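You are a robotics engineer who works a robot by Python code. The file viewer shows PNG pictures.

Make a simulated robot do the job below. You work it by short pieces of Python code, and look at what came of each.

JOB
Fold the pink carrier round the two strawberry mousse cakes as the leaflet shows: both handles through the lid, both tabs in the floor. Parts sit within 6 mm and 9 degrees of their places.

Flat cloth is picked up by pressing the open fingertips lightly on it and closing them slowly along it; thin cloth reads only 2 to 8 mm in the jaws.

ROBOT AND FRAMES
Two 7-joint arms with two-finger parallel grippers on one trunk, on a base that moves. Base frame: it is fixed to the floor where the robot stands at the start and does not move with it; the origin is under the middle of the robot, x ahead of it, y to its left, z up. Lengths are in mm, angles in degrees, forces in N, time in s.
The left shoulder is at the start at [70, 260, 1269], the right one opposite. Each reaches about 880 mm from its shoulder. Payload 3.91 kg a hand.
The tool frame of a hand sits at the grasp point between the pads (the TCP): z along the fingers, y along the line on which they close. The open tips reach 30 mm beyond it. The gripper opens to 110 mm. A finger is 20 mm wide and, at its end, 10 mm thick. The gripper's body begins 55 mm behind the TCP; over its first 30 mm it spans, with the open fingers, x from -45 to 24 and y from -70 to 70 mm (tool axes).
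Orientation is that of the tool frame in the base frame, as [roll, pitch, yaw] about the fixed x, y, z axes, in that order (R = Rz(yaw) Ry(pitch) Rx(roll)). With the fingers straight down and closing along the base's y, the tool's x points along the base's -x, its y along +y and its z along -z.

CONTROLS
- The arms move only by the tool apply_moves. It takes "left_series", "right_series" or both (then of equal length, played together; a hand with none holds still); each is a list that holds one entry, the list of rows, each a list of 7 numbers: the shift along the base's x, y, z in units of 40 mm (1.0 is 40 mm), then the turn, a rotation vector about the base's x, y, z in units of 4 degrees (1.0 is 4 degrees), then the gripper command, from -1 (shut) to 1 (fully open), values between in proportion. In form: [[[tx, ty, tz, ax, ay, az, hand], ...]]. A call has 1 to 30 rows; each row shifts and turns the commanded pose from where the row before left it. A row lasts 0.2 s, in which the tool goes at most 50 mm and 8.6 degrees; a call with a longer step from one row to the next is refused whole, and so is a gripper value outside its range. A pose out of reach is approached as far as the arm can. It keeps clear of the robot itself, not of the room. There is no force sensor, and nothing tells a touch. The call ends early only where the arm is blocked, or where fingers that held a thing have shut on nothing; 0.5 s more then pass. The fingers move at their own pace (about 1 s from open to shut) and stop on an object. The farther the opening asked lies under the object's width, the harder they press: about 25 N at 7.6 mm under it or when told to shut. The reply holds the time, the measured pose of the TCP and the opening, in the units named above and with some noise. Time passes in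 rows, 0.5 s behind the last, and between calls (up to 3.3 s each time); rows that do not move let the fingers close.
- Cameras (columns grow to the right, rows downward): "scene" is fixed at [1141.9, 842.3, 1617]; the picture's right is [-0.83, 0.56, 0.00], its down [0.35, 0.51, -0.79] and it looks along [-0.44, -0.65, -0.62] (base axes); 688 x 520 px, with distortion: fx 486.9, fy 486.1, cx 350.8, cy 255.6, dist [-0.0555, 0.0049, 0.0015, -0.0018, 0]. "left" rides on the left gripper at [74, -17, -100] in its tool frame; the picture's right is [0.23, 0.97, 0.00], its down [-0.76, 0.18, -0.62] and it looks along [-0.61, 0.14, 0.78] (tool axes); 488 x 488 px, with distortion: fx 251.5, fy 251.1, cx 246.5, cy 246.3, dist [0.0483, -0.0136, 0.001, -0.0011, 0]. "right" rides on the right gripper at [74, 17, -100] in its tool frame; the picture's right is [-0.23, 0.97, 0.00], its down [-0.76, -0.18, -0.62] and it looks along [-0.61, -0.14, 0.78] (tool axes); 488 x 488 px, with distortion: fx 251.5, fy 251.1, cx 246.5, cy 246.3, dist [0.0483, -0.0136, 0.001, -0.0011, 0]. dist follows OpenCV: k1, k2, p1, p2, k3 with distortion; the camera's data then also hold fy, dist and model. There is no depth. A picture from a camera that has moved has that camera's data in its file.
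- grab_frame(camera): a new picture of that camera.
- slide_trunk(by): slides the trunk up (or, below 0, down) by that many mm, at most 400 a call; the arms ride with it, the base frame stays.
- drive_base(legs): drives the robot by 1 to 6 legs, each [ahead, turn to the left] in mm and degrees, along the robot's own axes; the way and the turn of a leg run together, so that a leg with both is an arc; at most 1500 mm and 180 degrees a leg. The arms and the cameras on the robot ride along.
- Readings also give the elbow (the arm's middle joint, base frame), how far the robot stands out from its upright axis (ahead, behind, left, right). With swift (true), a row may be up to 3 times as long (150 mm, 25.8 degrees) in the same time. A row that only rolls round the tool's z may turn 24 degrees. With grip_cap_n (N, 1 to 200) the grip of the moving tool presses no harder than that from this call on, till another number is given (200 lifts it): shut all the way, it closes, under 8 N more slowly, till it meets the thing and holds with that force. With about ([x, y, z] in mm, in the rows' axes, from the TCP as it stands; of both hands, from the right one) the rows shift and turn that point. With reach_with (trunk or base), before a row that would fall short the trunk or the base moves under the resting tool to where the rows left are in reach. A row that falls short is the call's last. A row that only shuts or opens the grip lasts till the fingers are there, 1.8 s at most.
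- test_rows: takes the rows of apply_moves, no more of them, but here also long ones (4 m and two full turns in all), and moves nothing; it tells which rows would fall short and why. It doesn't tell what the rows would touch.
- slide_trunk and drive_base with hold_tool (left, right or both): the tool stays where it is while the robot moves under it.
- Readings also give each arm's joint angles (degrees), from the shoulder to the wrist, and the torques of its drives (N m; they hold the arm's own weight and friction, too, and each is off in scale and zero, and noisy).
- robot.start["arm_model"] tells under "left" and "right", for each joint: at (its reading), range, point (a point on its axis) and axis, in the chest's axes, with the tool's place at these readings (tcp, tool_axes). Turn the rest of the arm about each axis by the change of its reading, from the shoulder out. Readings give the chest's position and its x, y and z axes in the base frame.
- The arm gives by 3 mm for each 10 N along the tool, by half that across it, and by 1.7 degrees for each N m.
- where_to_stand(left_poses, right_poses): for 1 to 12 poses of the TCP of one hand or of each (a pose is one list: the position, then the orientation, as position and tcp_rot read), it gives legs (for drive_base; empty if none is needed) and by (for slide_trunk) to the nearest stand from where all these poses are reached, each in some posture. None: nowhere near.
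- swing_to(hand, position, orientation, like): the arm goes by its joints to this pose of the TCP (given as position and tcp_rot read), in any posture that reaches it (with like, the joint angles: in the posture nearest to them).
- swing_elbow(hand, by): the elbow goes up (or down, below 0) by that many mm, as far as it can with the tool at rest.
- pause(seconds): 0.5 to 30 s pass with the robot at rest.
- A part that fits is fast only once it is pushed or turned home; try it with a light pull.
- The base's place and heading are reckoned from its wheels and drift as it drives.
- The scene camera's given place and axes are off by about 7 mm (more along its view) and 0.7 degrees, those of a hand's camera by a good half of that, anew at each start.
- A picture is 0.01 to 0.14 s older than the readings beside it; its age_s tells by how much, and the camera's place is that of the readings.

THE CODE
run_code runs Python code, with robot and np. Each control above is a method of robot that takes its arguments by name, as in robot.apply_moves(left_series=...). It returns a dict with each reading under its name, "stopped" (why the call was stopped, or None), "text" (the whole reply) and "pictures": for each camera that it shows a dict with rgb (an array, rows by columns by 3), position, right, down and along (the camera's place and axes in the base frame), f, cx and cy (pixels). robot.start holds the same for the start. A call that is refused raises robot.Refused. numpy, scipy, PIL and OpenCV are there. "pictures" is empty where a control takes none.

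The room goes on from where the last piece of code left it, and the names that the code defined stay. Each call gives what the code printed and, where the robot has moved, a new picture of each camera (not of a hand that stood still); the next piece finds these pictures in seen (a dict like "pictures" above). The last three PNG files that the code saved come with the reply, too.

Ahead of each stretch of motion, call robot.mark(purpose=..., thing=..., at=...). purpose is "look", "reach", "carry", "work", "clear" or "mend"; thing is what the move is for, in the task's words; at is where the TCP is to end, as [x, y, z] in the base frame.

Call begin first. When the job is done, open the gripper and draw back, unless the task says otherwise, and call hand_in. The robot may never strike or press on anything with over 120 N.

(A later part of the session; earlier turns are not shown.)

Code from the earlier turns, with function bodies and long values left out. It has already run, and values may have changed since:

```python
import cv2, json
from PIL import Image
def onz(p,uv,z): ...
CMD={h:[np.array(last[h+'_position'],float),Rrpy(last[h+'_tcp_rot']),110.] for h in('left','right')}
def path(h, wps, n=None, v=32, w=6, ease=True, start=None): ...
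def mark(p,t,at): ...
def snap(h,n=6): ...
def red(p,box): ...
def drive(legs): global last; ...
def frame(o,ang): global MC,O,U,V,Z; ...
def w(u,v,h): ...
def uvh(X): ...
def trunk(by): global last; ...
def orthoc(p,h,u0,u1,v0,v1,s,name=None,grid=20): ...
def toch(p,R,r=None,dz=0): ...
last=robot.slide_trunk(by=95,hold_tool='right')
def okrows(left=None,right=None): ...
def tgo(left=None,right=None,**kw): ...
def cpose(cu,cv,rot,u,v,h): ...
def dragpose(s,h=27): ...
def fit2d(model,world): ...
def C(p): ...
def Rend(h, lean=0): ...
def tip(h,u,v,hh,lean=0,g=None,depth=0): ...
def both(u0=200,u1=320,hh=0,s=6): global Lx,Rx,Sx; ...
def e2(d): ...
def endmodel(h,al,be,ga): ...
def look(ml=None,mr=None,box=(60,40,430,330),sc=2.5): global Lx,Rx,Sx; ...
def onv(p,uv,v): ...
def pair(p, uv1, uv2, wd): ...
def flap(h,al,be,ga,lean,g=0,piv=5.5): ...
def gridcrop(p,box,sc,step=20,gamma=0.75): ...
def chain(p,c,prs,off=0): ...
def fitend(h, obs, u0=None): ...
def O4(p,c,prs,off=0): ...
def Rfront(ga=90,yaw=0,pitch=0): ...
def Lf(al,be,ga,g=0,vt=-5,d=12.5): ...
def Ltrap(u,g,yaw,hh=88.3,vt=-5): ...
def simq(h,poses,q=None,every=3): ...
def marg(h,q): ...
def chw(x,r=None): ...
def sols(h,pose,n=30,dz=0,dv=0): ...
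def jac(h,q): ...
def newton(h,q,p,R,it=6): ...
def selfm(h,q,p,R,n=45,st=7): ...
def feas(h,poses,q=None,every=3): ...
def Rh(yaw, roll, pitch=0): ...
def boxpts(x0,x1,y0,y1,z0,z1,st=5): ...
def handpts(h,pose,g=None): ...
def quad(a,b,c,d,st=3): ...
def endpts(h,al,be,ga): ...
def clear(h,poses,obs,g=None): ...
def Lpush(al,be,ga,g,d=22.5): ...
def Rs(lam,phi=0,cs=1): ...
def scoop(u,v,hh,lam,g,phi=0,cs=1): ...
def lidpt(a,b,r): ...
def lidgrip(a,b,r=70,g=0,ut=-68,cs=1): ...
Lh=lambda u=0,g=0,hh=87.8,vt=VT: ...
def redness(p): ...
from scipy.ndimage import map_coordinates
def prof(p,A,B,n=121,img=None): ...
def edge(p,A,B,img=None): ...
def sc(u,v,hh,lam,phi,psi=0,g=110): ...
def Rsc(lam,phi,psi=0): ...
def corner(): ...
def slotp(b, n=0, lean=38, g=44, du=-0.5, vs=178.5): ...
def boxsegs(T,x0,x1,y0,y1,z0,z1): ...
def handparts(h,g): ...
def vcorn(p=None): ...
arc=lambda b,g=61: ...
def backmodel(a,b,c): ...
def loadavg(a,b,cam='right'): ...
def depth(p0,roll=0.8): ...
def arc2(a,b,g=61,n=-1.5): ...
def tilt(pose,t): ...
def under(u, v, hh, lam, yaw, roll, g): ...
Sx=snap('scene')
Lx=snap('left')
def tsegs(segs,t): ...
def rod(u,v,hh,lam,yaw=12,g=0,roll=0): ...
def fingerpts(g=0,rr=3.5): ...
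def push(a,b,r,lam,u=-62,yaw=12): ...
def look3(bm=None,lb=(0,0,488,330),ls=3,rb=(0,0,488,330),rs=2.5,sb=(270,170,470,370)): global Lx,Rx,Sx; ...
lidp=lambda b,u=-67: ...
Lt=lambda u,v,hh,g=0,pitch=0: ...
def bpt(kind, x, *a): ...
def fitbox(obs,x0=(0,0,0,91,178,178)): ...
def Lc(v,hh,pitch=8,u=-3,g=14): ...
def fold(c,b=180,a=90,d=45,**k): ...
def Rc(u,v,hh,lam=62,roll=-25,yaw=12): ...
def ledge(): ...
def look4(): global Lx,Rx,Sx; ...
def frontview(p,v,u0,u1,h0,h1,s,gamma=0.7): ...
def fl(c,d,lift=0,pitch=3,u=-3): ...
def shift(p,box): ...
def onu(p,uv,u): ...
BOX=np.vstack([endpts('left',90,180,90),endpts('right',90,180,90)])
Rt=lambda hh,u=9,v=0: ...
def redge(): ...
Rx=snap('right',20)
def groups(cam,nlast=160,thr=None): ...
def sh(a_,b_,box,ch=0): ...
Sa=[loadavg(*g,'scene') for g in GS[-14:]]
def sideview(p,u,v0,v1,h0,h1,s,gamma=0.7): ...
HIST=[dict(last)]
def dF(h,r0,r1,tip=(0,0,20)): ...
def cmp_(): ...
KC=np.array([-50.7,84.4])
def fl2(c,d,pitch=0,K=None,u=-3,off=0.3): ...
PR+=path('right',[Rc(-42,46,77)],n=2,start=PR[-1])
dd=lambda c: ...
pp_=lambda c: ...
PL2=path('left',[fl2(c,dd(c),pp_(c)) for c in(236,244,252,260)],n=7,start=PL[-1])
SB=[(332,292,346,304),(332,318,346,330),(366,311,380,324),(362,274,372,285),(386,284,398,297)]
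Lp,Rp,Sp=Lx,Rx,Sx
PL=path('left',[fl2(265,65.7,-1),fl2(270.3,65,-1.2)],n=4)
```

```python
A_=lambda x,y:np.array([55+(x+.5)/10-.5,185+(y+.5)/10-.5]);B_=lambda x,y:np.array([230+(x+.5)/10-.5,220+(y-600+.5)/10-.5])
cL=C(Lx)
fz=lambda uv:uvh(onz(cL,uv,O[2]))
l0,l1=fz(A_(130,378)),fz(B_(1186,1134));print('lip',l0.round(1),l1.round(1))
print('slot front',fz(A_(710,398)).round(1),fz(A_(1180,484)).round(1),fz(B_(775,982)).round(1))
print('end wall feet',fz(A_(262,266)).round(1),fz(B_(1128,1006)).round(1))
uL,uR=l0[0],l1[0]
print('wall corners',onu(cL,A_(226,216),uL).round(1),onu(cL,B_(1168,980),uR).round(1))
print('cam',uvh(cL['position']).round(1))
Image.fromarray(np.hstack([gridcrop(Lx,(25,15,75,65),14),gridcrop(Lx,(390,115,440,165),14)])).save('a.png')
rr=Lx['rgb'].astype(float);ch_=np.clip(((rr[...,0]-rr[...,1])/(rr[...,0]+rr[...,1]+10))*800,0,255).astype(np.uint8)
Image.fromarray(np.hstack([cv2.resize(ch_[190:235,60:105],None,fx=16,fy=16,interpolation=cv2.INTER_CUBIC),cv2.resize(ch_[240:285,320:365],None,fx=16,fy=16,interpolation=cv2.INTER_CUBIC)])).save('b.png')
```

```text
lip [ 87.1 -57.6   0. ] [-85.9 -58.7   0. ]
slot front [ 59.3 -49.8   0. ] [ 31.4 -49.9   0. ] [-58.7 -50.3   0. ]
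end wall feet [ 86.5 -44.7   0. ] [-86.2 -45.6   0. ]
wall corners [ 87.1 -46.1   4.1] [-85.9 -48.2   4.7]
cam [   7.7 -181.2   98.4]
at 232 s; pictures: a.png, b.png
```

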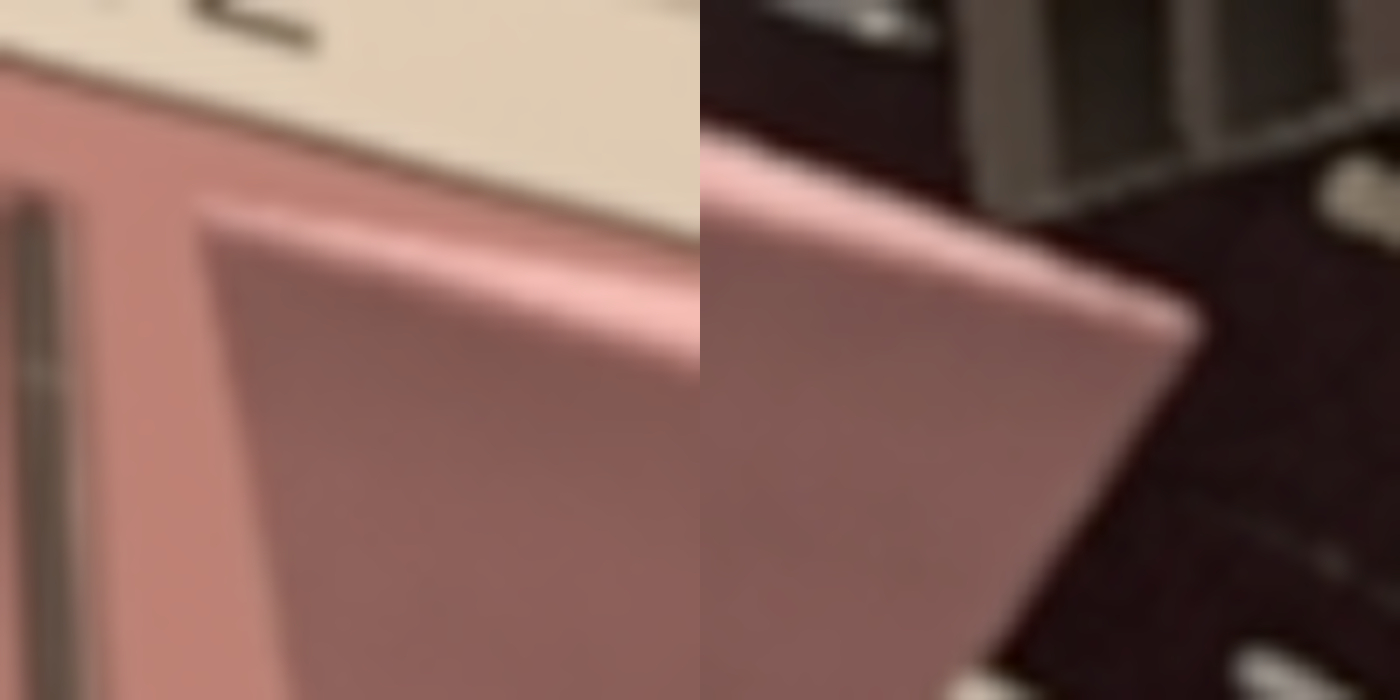

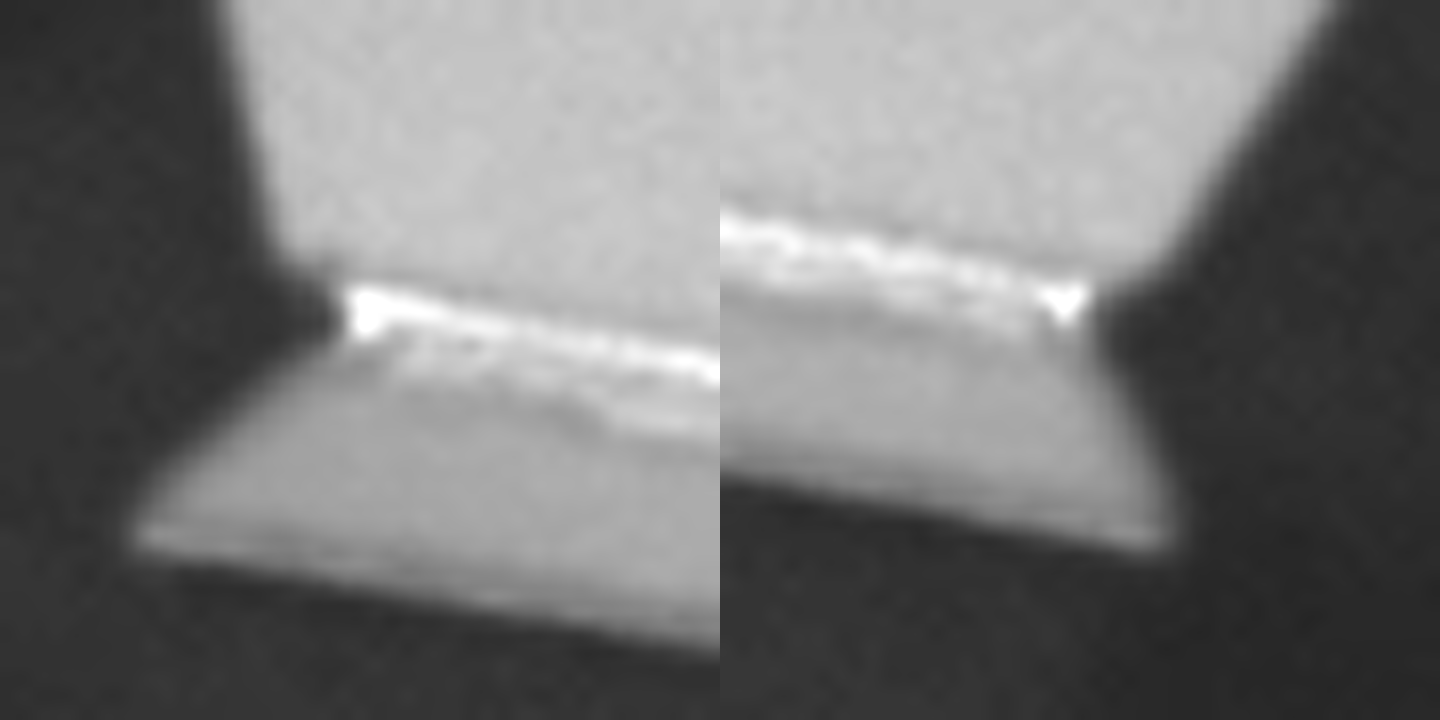

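```python
def edgepts(p,p0,p1,n=12,half=4,chan='g'):
    rr=p['rgb'].astype(float);I=rr[...,1] if chan=='g' else rr[...,0]-rr[...,1]
    p0,p1=np.array(p0,float),np.array(p1,float);t=(p1-p0)/np.linalg.norm(p1-p0);nr=np.array([-t[1],t[0]]);s=np.arange(-half,half+.01,.1);out=[]
    for a_ in np.linspace(0,1,n):
        c_=p0+(p1-p0)*a_;pr=np.mean([map_coordinates(I,(c_+k*t+s[:,None]*nr).T[::-1],order=3) for k in(-1,0,1)],0)
        g_=np.abs(np.gradient(pr));g_=np.where(g_>0.4*g_.max(),g_,0);out.append(c_+nr*(g_@s)/g_.sum())
    return np.array(out)
for chan in 'gc':
    ul=np.array([fz(x) for x in edgepts(Lx,A_(160,355),A_(235,290),5,3,chan)]);ur=np.array([fz(x) for x in edgepts(Lx,B_(1172,1105),B_(1142,1035),5,3,chan)])
    print(chan,'lip u',ul[:,0].round(2),ur[:,0].round(2))
    wl_=np.array([onu(cL,x,ul[:,0].mean()) for x in edgepts(Lx,(61,132),(76.5,201),8,4,chan)]);wr_=np.array([onu(cL,x,ur[:,0].mean()) for x in edgepts(Lx,(402,174),(350,253),8,4,chan)])
    print(wl_[:,1:].round(1).tolist());print(wr_[:,1:].round(1).tolist())
    print('top',onu(cL,(39.2,30.5),ul[:,0].mean()).round(1),onu(cL,(425.6,138.3),ur[:,0].mean()).round(1))
print('tab bottom edge if at v=-50,-48:',[onv(cL,A_(950,383),v_).round(1) for v_ in(-50,-48)])
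```

```text
g lip u [85.33 87.03 86.74 86.75 86.87] [-83.79 -84.91 -85.1  -85.33 -85.01]
[[-48.2, 46.6], [-48.2, 41.9], [-48.1, 37.0], [-48.1, 31.9], [-47.8, 26.4], [-47.8, 20.7], [-47.7, 14.7], [-47.5, 8.3]]
[[-51.1, 66.7], [-51.0, 60.2], [-50.8, 53.2], [-50.8, 45.8], [-50.5, 37.8], [-50.4, 29.3], [-50.2, 20.2], [-50.0, 10.3]]
top [ 86.5 -48.1  84.5] [-84.8 -52.   84.9]
c lip u [86.86 87.03 86.97 87.   86.9 ] [-86.11 -86.06 -86.06 -85.94 -85.85]
[[-47.2, 46.3], [-47.3, 41.6], [-47.1, 36.7], [-47.0, 31.5], [-46.7, 26.0], [-46.8, 20.3], [-46.8, 14.2], [-46.6, 7.8]]
[[-49.2, 66.3], [-49.2, 59.7], [-49.1, 52.6], [-48.9, 45.1], [-48.9, 37.1], [-48.7, 28.4], [-48.4, 19.1], [-48.3, 9.2]]
top [ 87.  -47.4  84.5] [-86.  -50.4  84.7]
tab bottom edge if at v=-50,-48: [array([ 45.2, -50. ,   4.5]), array([ 45.8, -48. ,   3.1])]
at 232 s; pictures: none, as the robot has not moved
```

```python
Lp,Rp,Sp=Lx,Rx,Sx
PL=path('left',[Lc(-50.3,11,-1.2)],n=4)
mark('work','tabs into the floor',PL[-1][0])
tgo(PL,None);HIST.append(dict(last));print(redge())
look4()
print([sh(Sp,Sx,b_) for b_ in SB])
Image.fromarray(np.vstack([gridcrop(Lx,(50,175,210,235),10),gridcrop(Lx,(230,215,390,275),10)])).save('a.png')
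```

```text
t 233.6 stopped: None
left [637.4, 297.3, 842.4] [-1.0, -88.7, 112.6] gap 13.9 err [-0.4 -0.   0.5] q [-17.4, -7.1, -47.1, 91.8, 41.8, 16.9, 170.5] tq [0.4, -8.55, 0.27, 8.15, -0.58, 0.67, 0.06]
right [628.6, 153.5, 922.8] [121.9, -19.2, 100.0] gap 0.1 err [-0.9 -0.4  1.2] q [57.0, 36.3, -76.5, 93.4, -37.5, 13.0, 161.0] tq [19.61, 2.58, 5.44, 3.35, 0.13, 0.4, -0.01]
[-42.8  46.1  78.3]
left edge [ -3.3 -50.4  11.6]
[[0.03, -0.02], [0.01, 0.01], [0.17, 0.2], [0.02, 0.01], [0.12, 0.14]]
at 234 s; pictures: scene, left, o1.png, s.png, a.png
```

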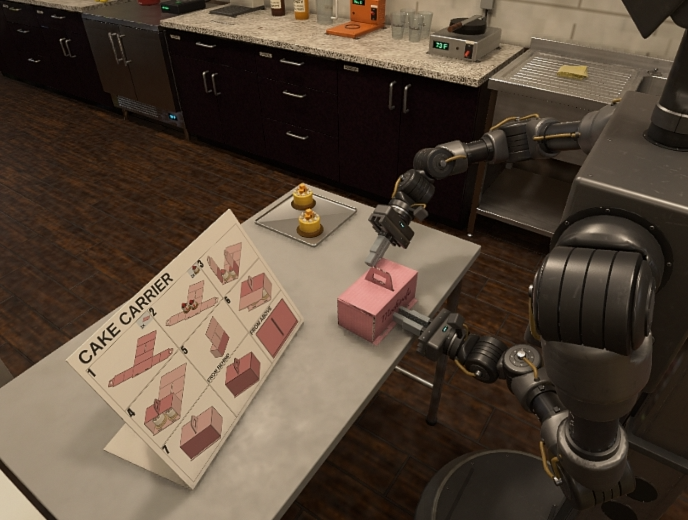

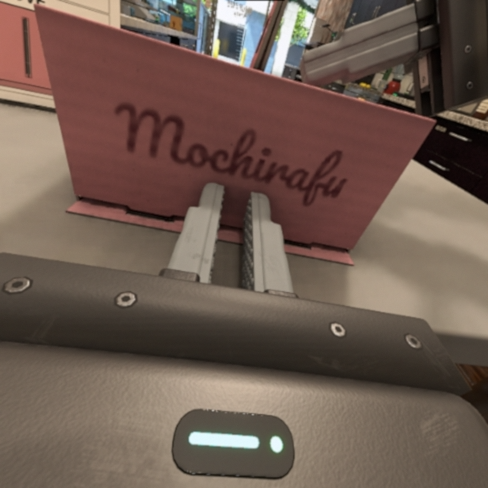

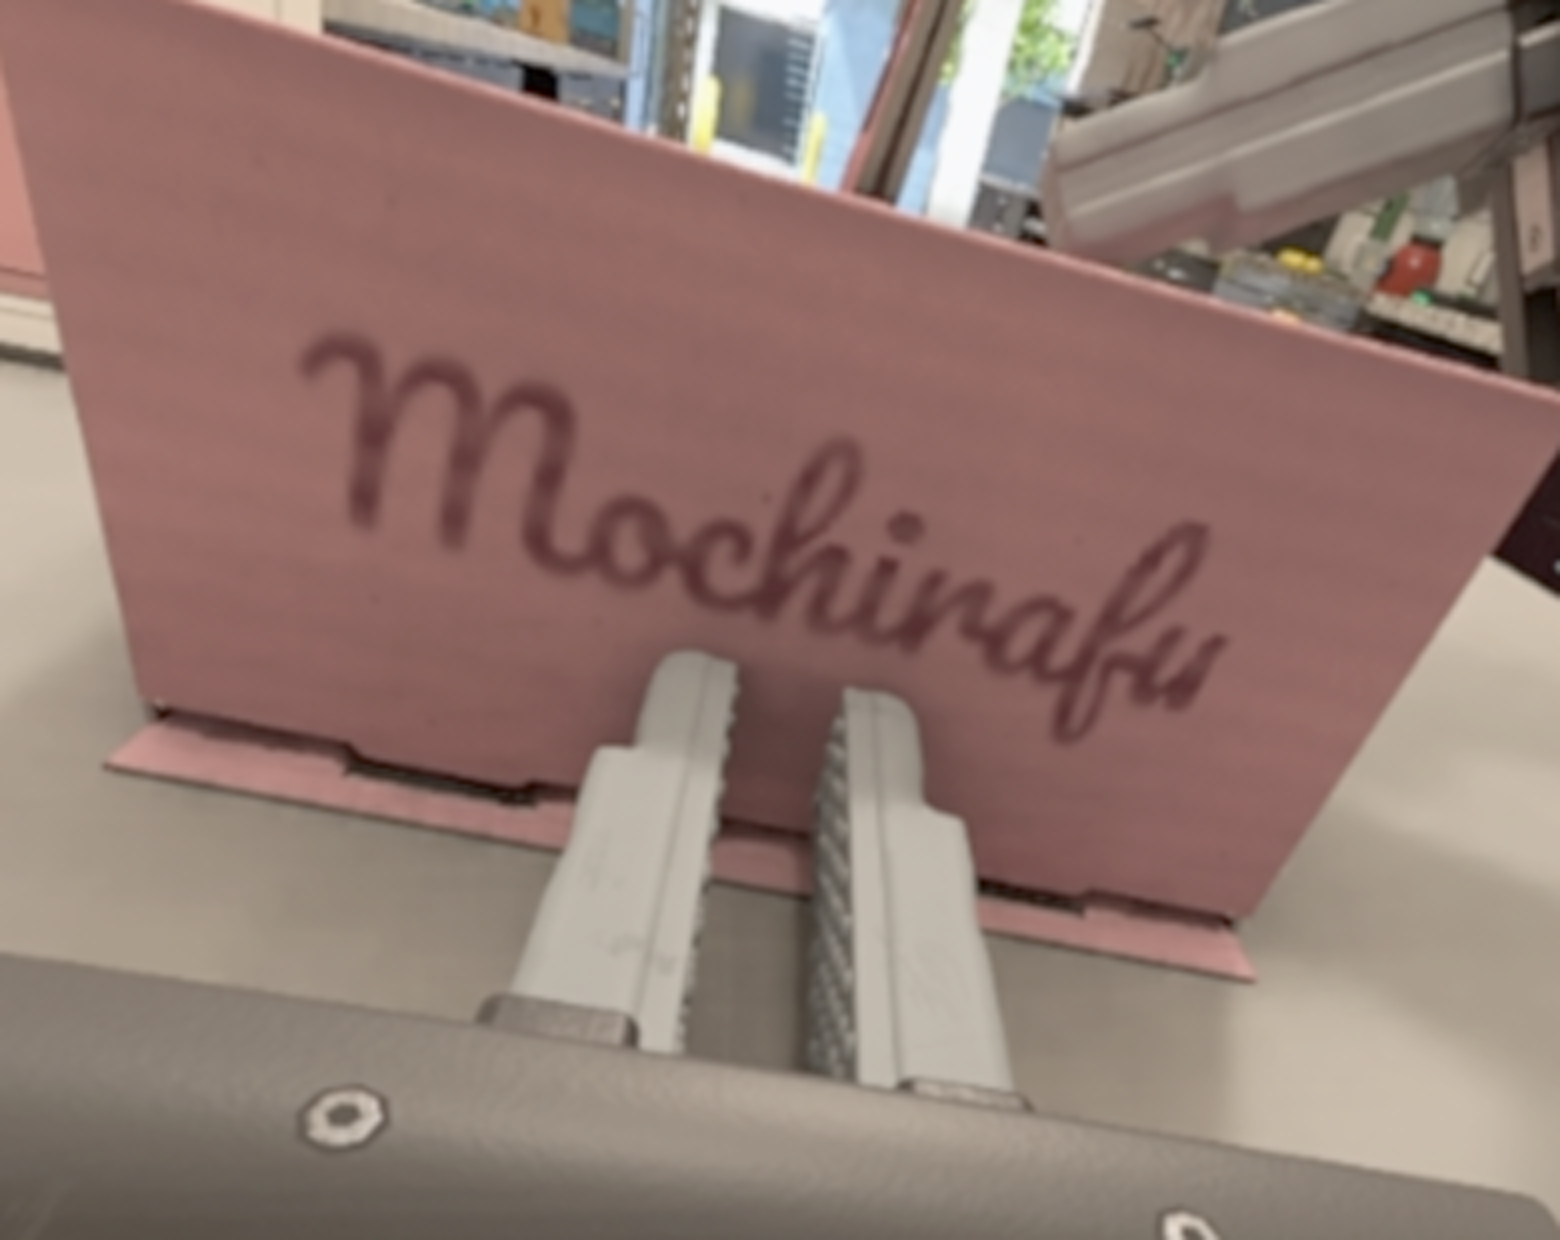

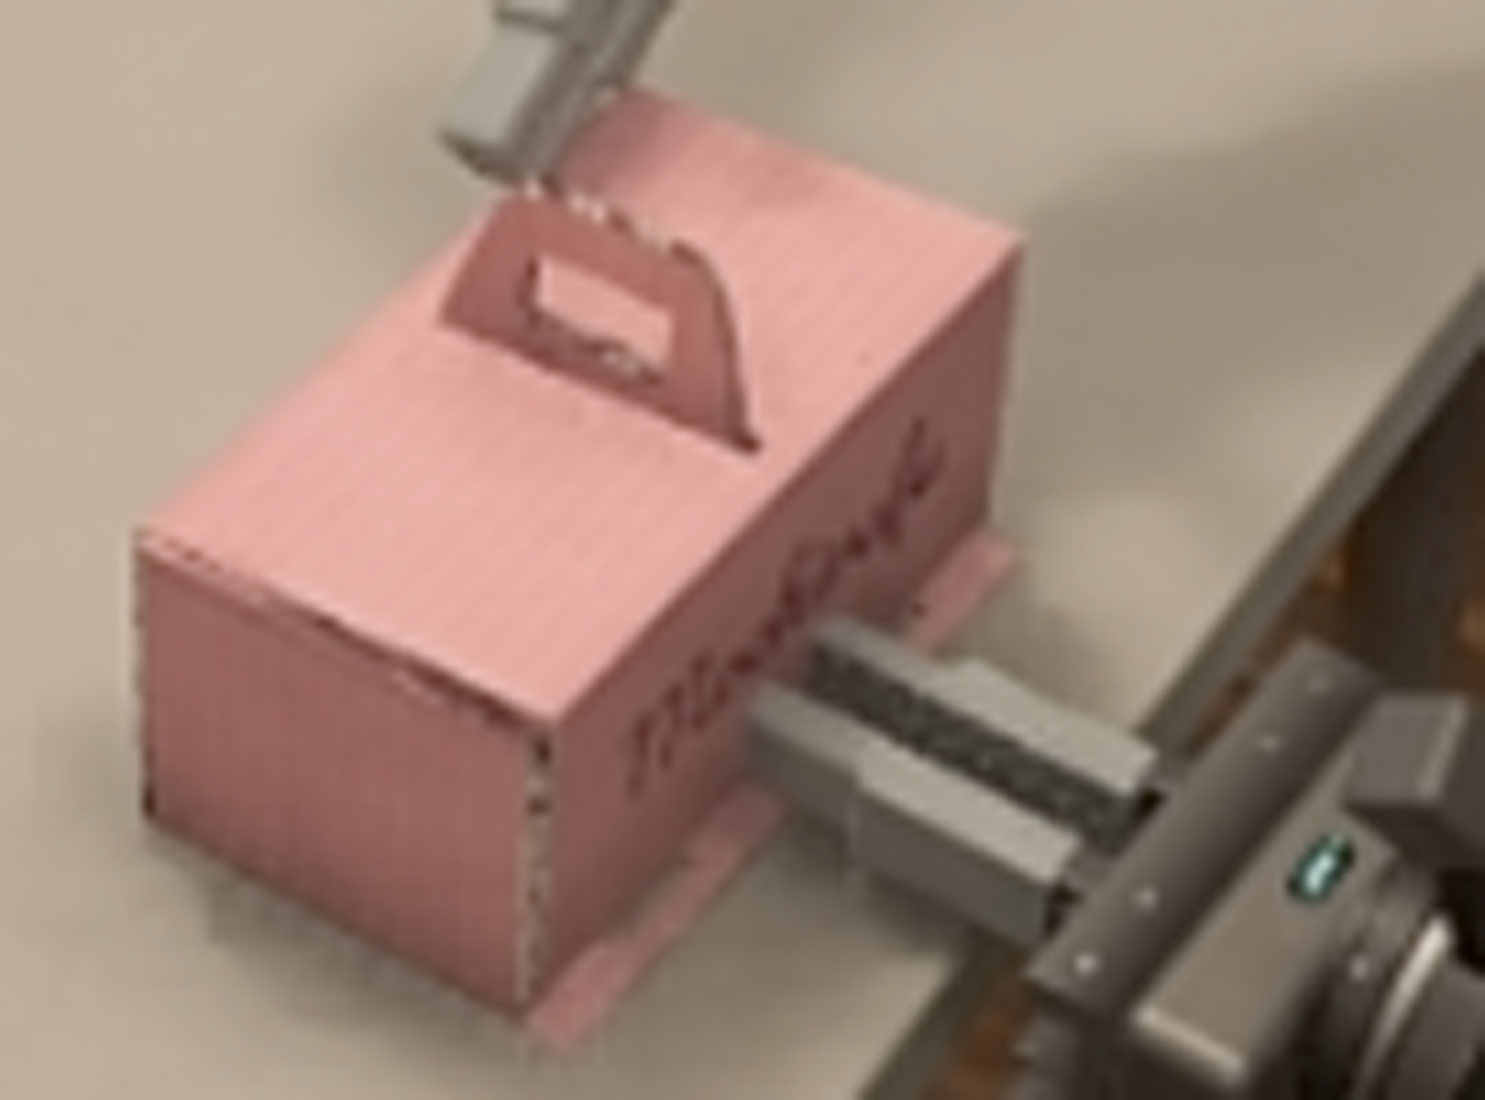

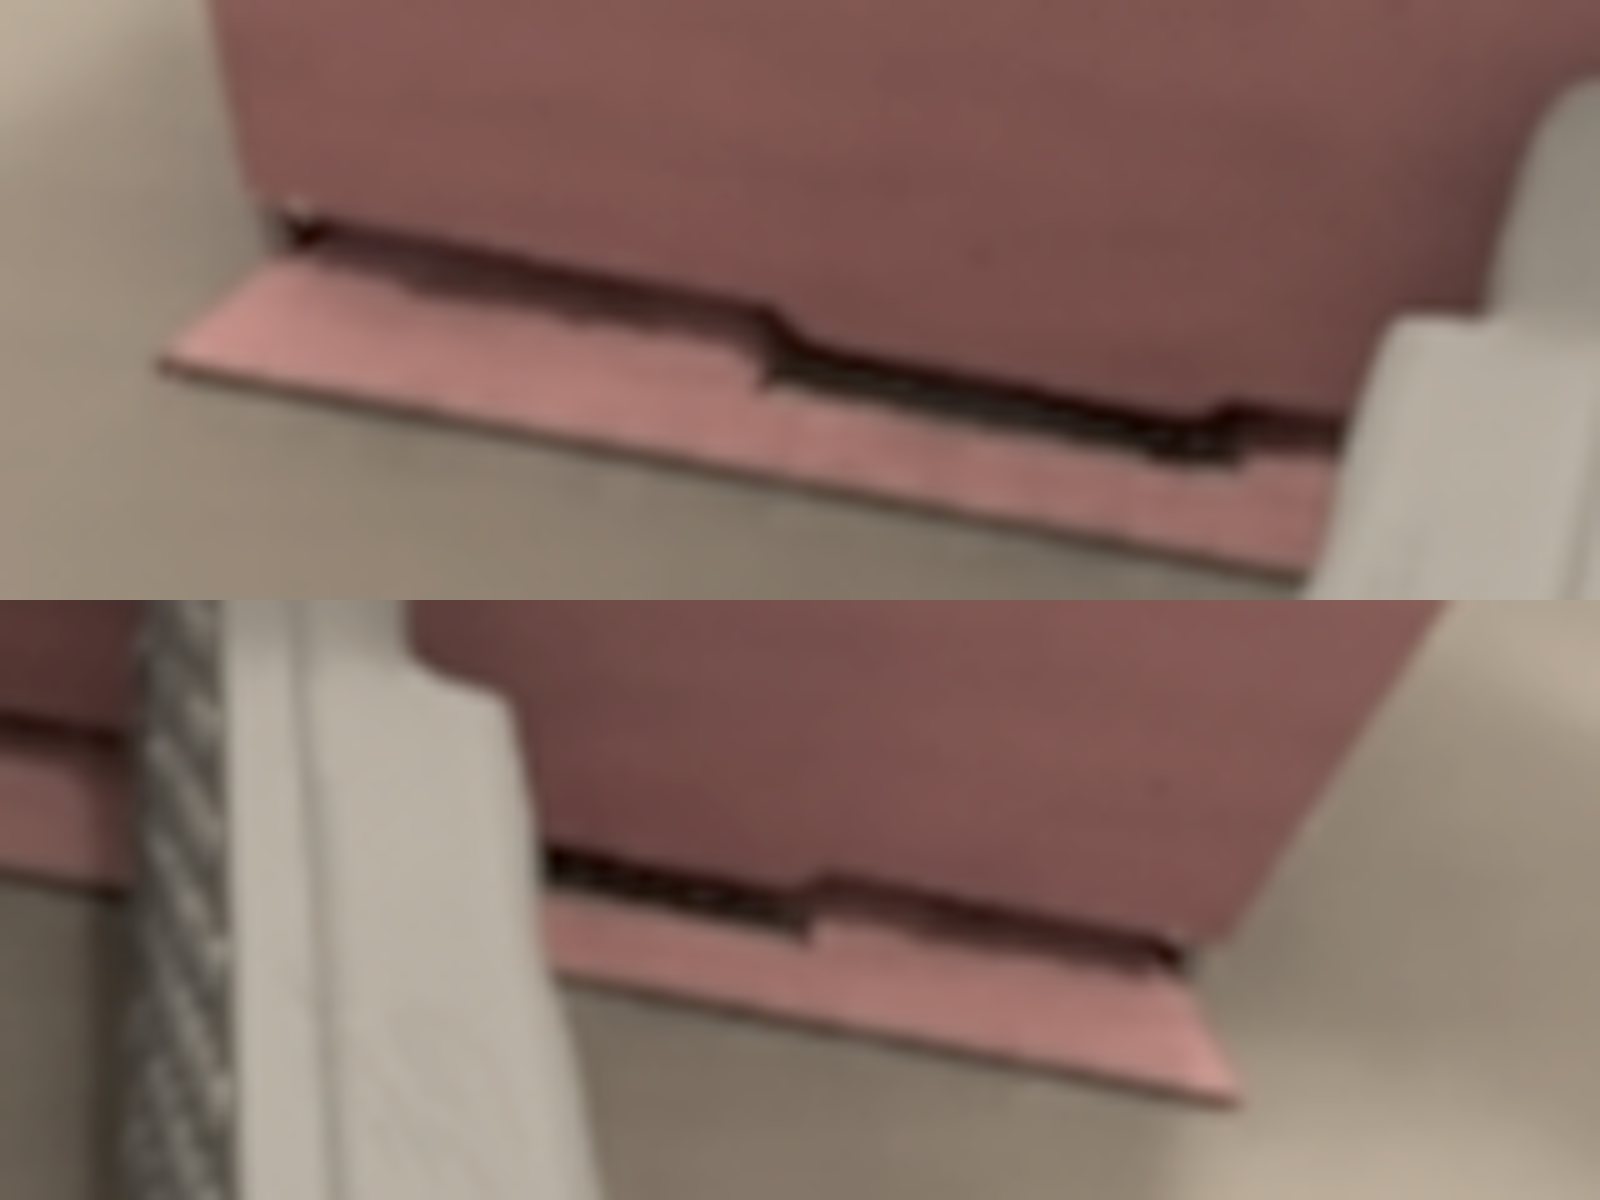

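```python
Lp,Rp,Sp=Lx,Rx,Sx
from scipy.optimize import brentq
def rollfor(slope,lam=62,yaw=12): return brentq(lambda r:np.degrees(np.arcsin(Rc(0,0,0,lam,r,yaw)[1][2,0]))-slope,-40,40)
print('slope now',np.degrees(np.arcsin(CMD['right'][1][2,0])),(CMD['right'][1][:,0]@MC).round(2),rollfor(3),rollfor(0))
r3,r0=rollfor(3),rollfor(0)
top=lambda v_:79.0+(47.5-v_)*0.052
PR=path('right',[Rc(-42,45,77.0,62,r3)],n=4)
PR+=path('right',[Rc(-40,10,top(10)-2.0,62,r3),Rc(-38,-29,top(-29)-2.2,62,r3)],n=6,start=PR[-1])
PR+=path('right',[Rc(-38,-29,76,62,r0)],n=4,start=PR[-1])
print(okrows(None,PR));LHp=np.vstack(list(handpts('left',CMD['left'],None).values()));clear('right',PR,{'left':LHp})
for k,v_ in handpts('right',PR[-1],None).items():
    X_=uvh(v_);m=(abs(X_[:,0])<90)&(abs(X_[:,1])<60);print(k,X_[:,2].min().round(1),X_[m,2].min().round(1) if m.any() else None)
```

```text
slope now 18.960702873571275 [ 0.18 -0.93  0.32] -8.750551030939707 -5.698637992652694
True
left (np.float64(49.3), 13, 'f-')
f+ 84.8 84.8
f- 76.0 76.0
body 74.4 154.2
cam 142.1 None
wrist 120.9 None
at 234 s; pictures: scene
```

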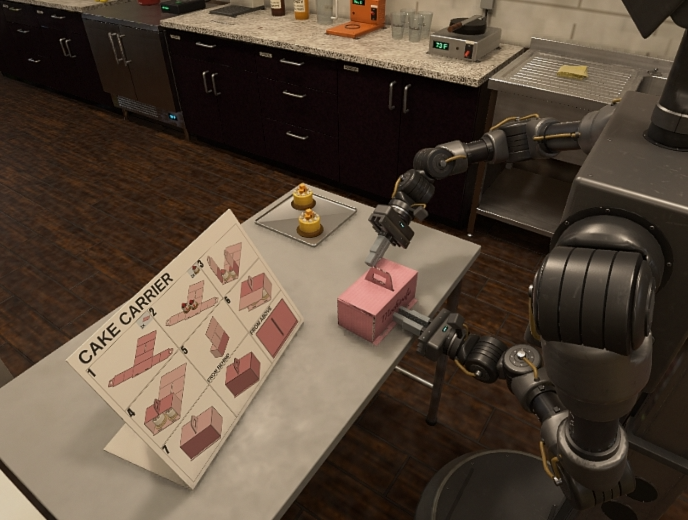

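```python
PR=path('right',[Rc(-42,45,76.5,62,r3)],n=4)
PR+=path('right',[Rc(-40,10,top(10)-2.6,62,r3),Rc(-38,-29,top(-29)-2.8,62,r3)],n=6,start=PR[-1])
PR+=path('right',[Rc(-38,-29,75.5,62,r0)],n=4,start=PR[-1])
mark('work','tabs into the floor',PR[-1][0])
tgo(None,PR);HIST.append(dict(last));print(redge())
look4()
print([sh(Sp,Sx,b_) for b_ in SB]);print([sh(Sa[-4],Sx,b_) for b_ in SB])
Image.fromarray(np.vstack([gridcrop(Lx,(50,175,210,235),10),gridcrop(Lx,(230,215,390,275),10)])).save('a.png')
```

```text
t 236.7 stopped: None
left [636.6, 298.2, 841.5] [-6.6, -88.8, 117.9] gap 14.0 err [-1.2  0.9 -0.4] q [-17.6, -6.9, -47.2, 92.0, 41.7, 16.6, 170.4] tq [2.71, -9.57, 0.71, 9.66, -0.66, 1.28, 0.07]
right [602.7, 230.0, 926.0] [117.9, 0.2, 100.6] gap 0.1 err [-0.2 -2.5  5.9] q [47.2, 43.6, -77.8, 115.9, -23.8, -9.0, 144.9] tq [13.12, 3.97, 2.47, 4.19, -0.97, 0.35, 0.01]
[-38.9 -26.5  81.6]
left edge [ -3.9 -51.6  10.6]
[[0.21, -0.49], [-0.03, -0.9], [-0.92, 1.18], [0.41, 0.01], [0.16, 1.16]]
[[0.25, -0.58], [0.45, -0.36], [-0.58, -0.36], [1.11, 0.06], [0.66, -0.14]]
at 237 s; pictures: scene, right, left, o1.png, s.png, a.png
```

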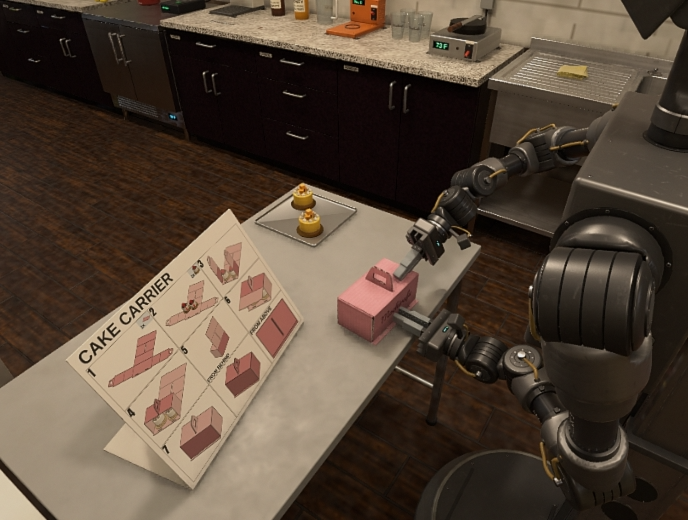

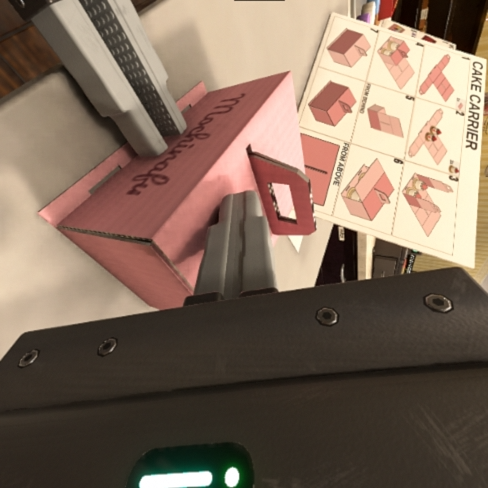

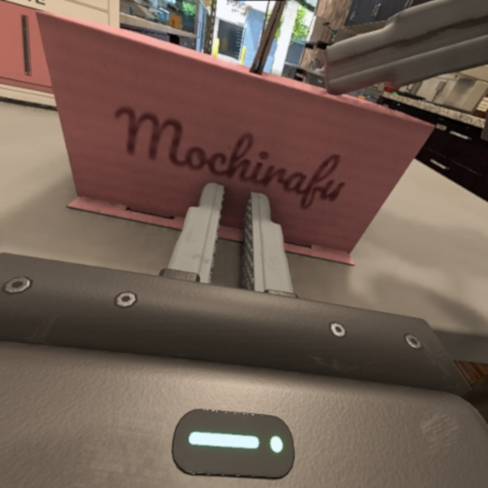

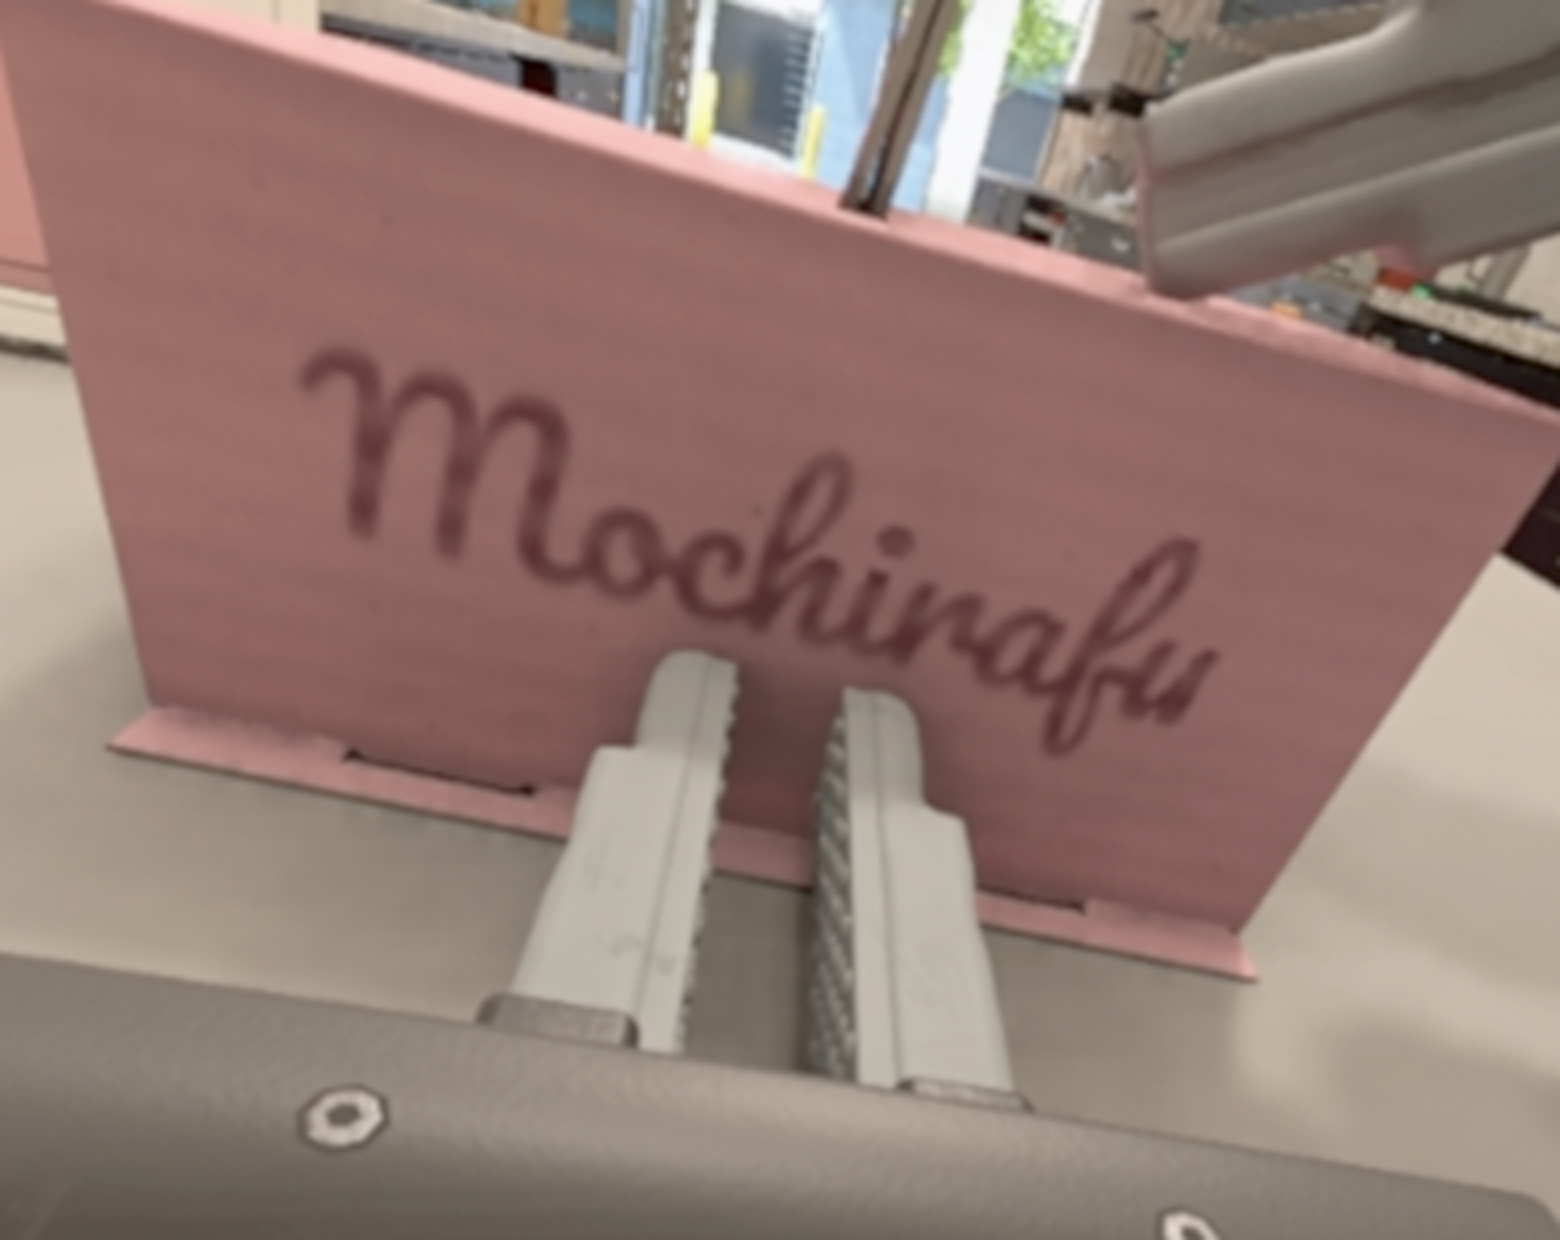

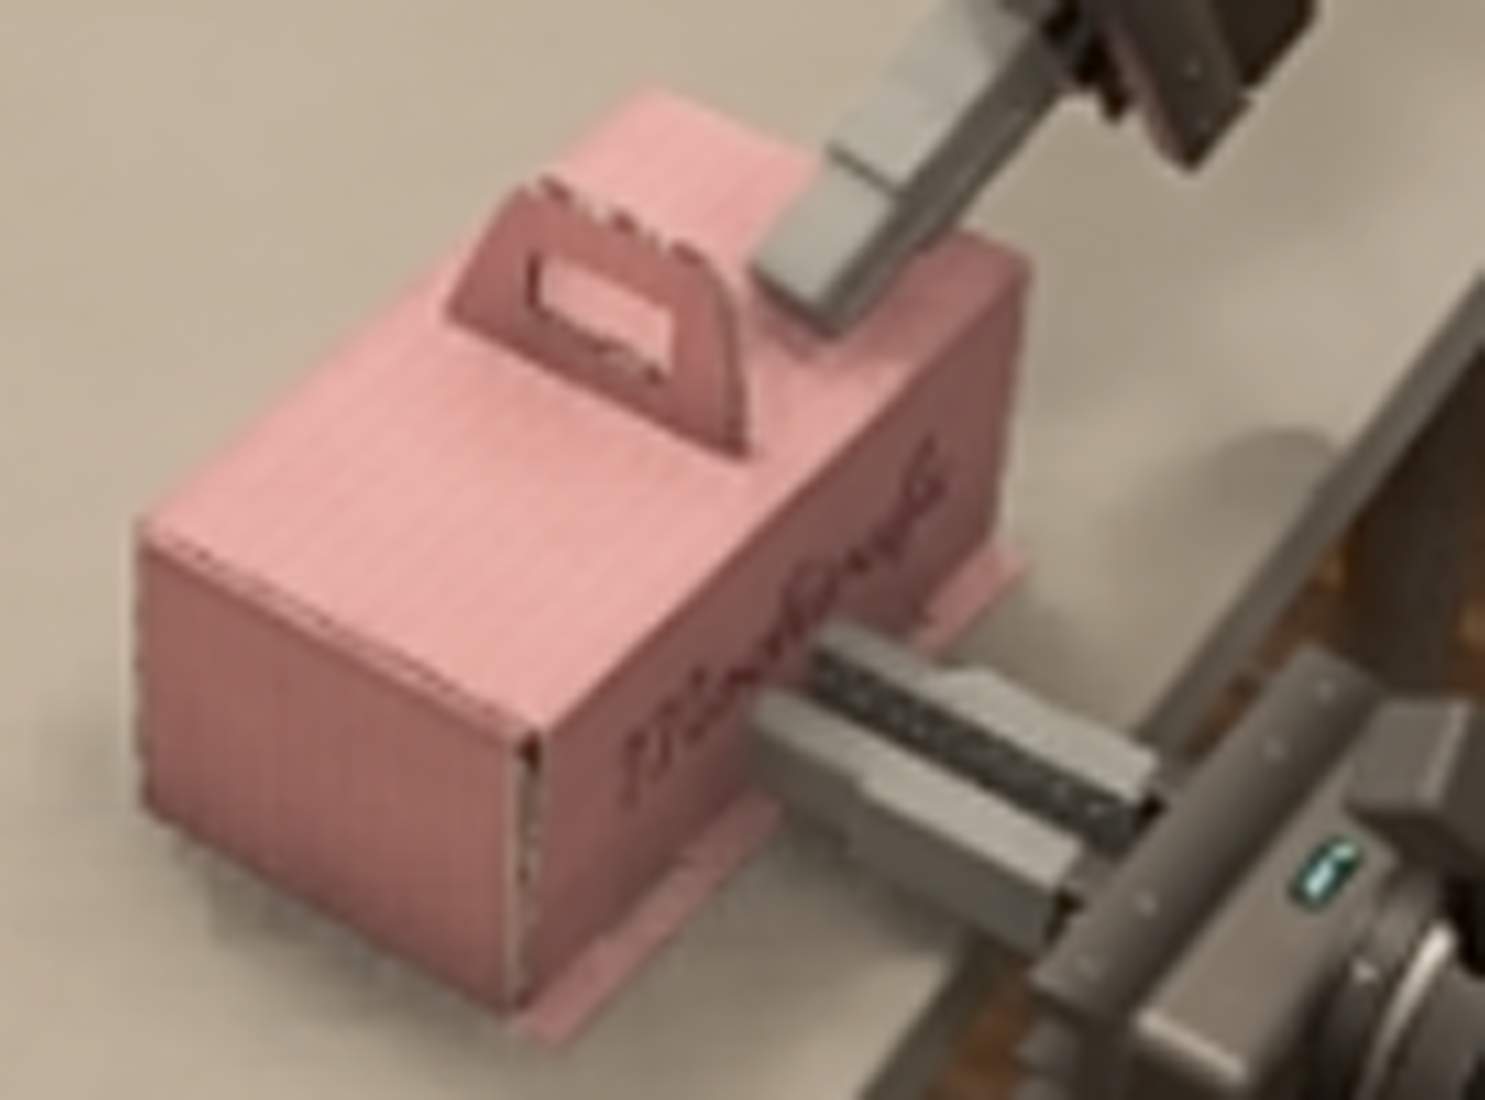

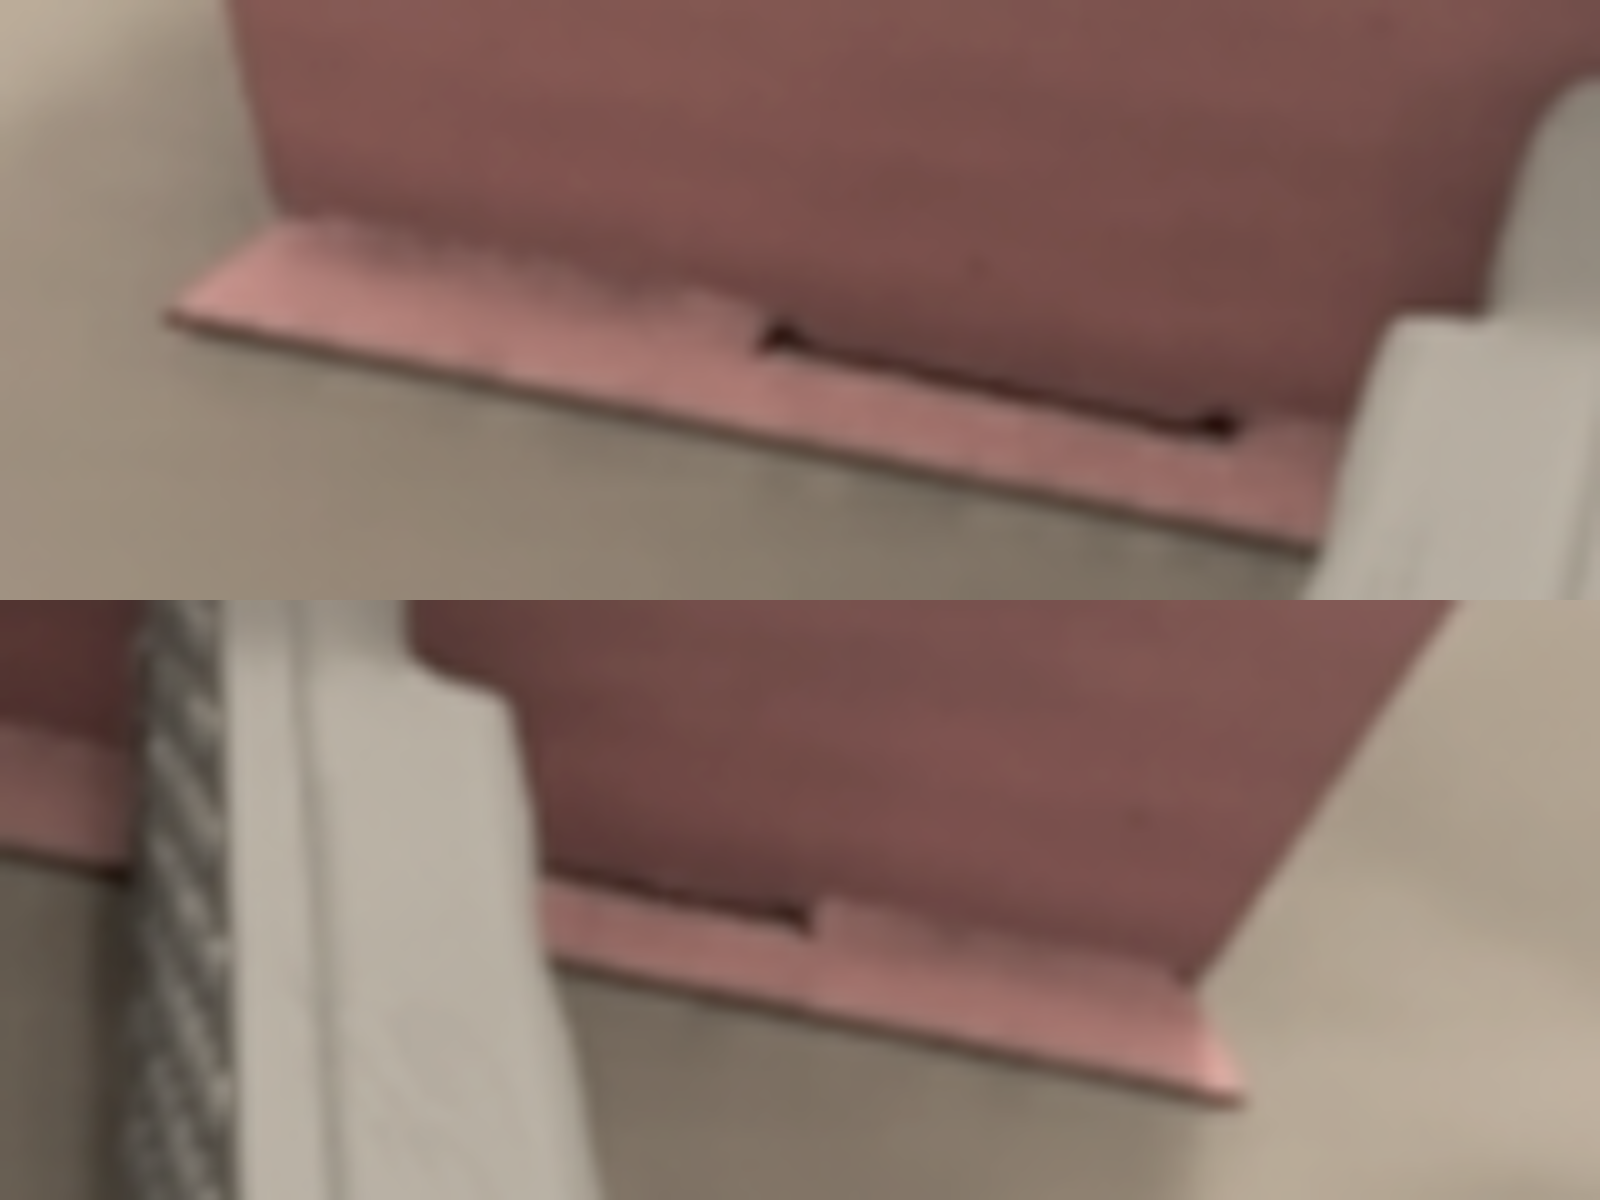

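```python
Rx=snap('right',20)
Image.fromarray(gridcrop(Rx,(25,130,205,300),9)).save('a.png')
Image.fromarray(gridcrop(Rx,(160,55,330,250),8)).save('b.png')
dF('left',HIST[-2],HIST[-1],(0,0,30))
A_=lambda x,y:np.array([50+(x+.5)/10-.5,175+(y+.5)/10-.5]);B_=lambda x,y:np.array([230+(x+.5)/10-.5,215+(y-600+.5)/10-.5])
cL=C(Lx)
l0,l1=fz(A_(160,314)),fz(B_(1250,1100));print('lip',l0.round(1),l1.round(1))
print('slot front',fz(A_(752,350)).round(1),fz(A_(1240,442)).round(1),fz(B_(816,938)).round(1))
print('wall corners',onu(cL,A_(278,214),l0[0]).round(1),onu(cL,B_(1205,978),l1[0]).round(1))
print('wall bottom edge, on h=0',fz(A_(700,288)).round(1),fz(B_(850,900)).round(1),'tab edge',fz(A_(1000,382)).round(1))
Image.fromarray(np.vstack([np.hstack([gridcrop(p,(22,0,72,40),14),gridcrop(p,(398,100,448,140),14)]) for p in(Lp,Lx)])).save('c.png')
```

```text
J [[0.02, 0.3, 0.47, 0.09, 0.28, 0.04, -0.0], [0.43, -0.09, 0.17, 0.1, 0.0, -0.0, -0.0], [0.35, -0.25, -0.12, 0.43, -0.05, 0.22, 0.0]]
F uvh [0.2 3.3 2.7] res [-0.06 -0.12  0.09 -0.01 -0.02  0.02  0.01]
lip [ 88.1 -56.3   0. ] [-84.3 -62.    0. ]
slot front [ 60.3 -48.9   0. ] [ 32.1 -48.9   0. ] [-57.1 -53.1   0. ]
wall corners [ 88.1 -44.1  -0.1] [-84.3 -51.4   1.4]
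wall bottom edge, on h=0 [ 65.3 -43.4   0. ] [-60.6 -47.9   0. ] tab edge [ 46.7 -47.3   0. ]
at 237 s; pictures: a.png, b.png, c.png
```

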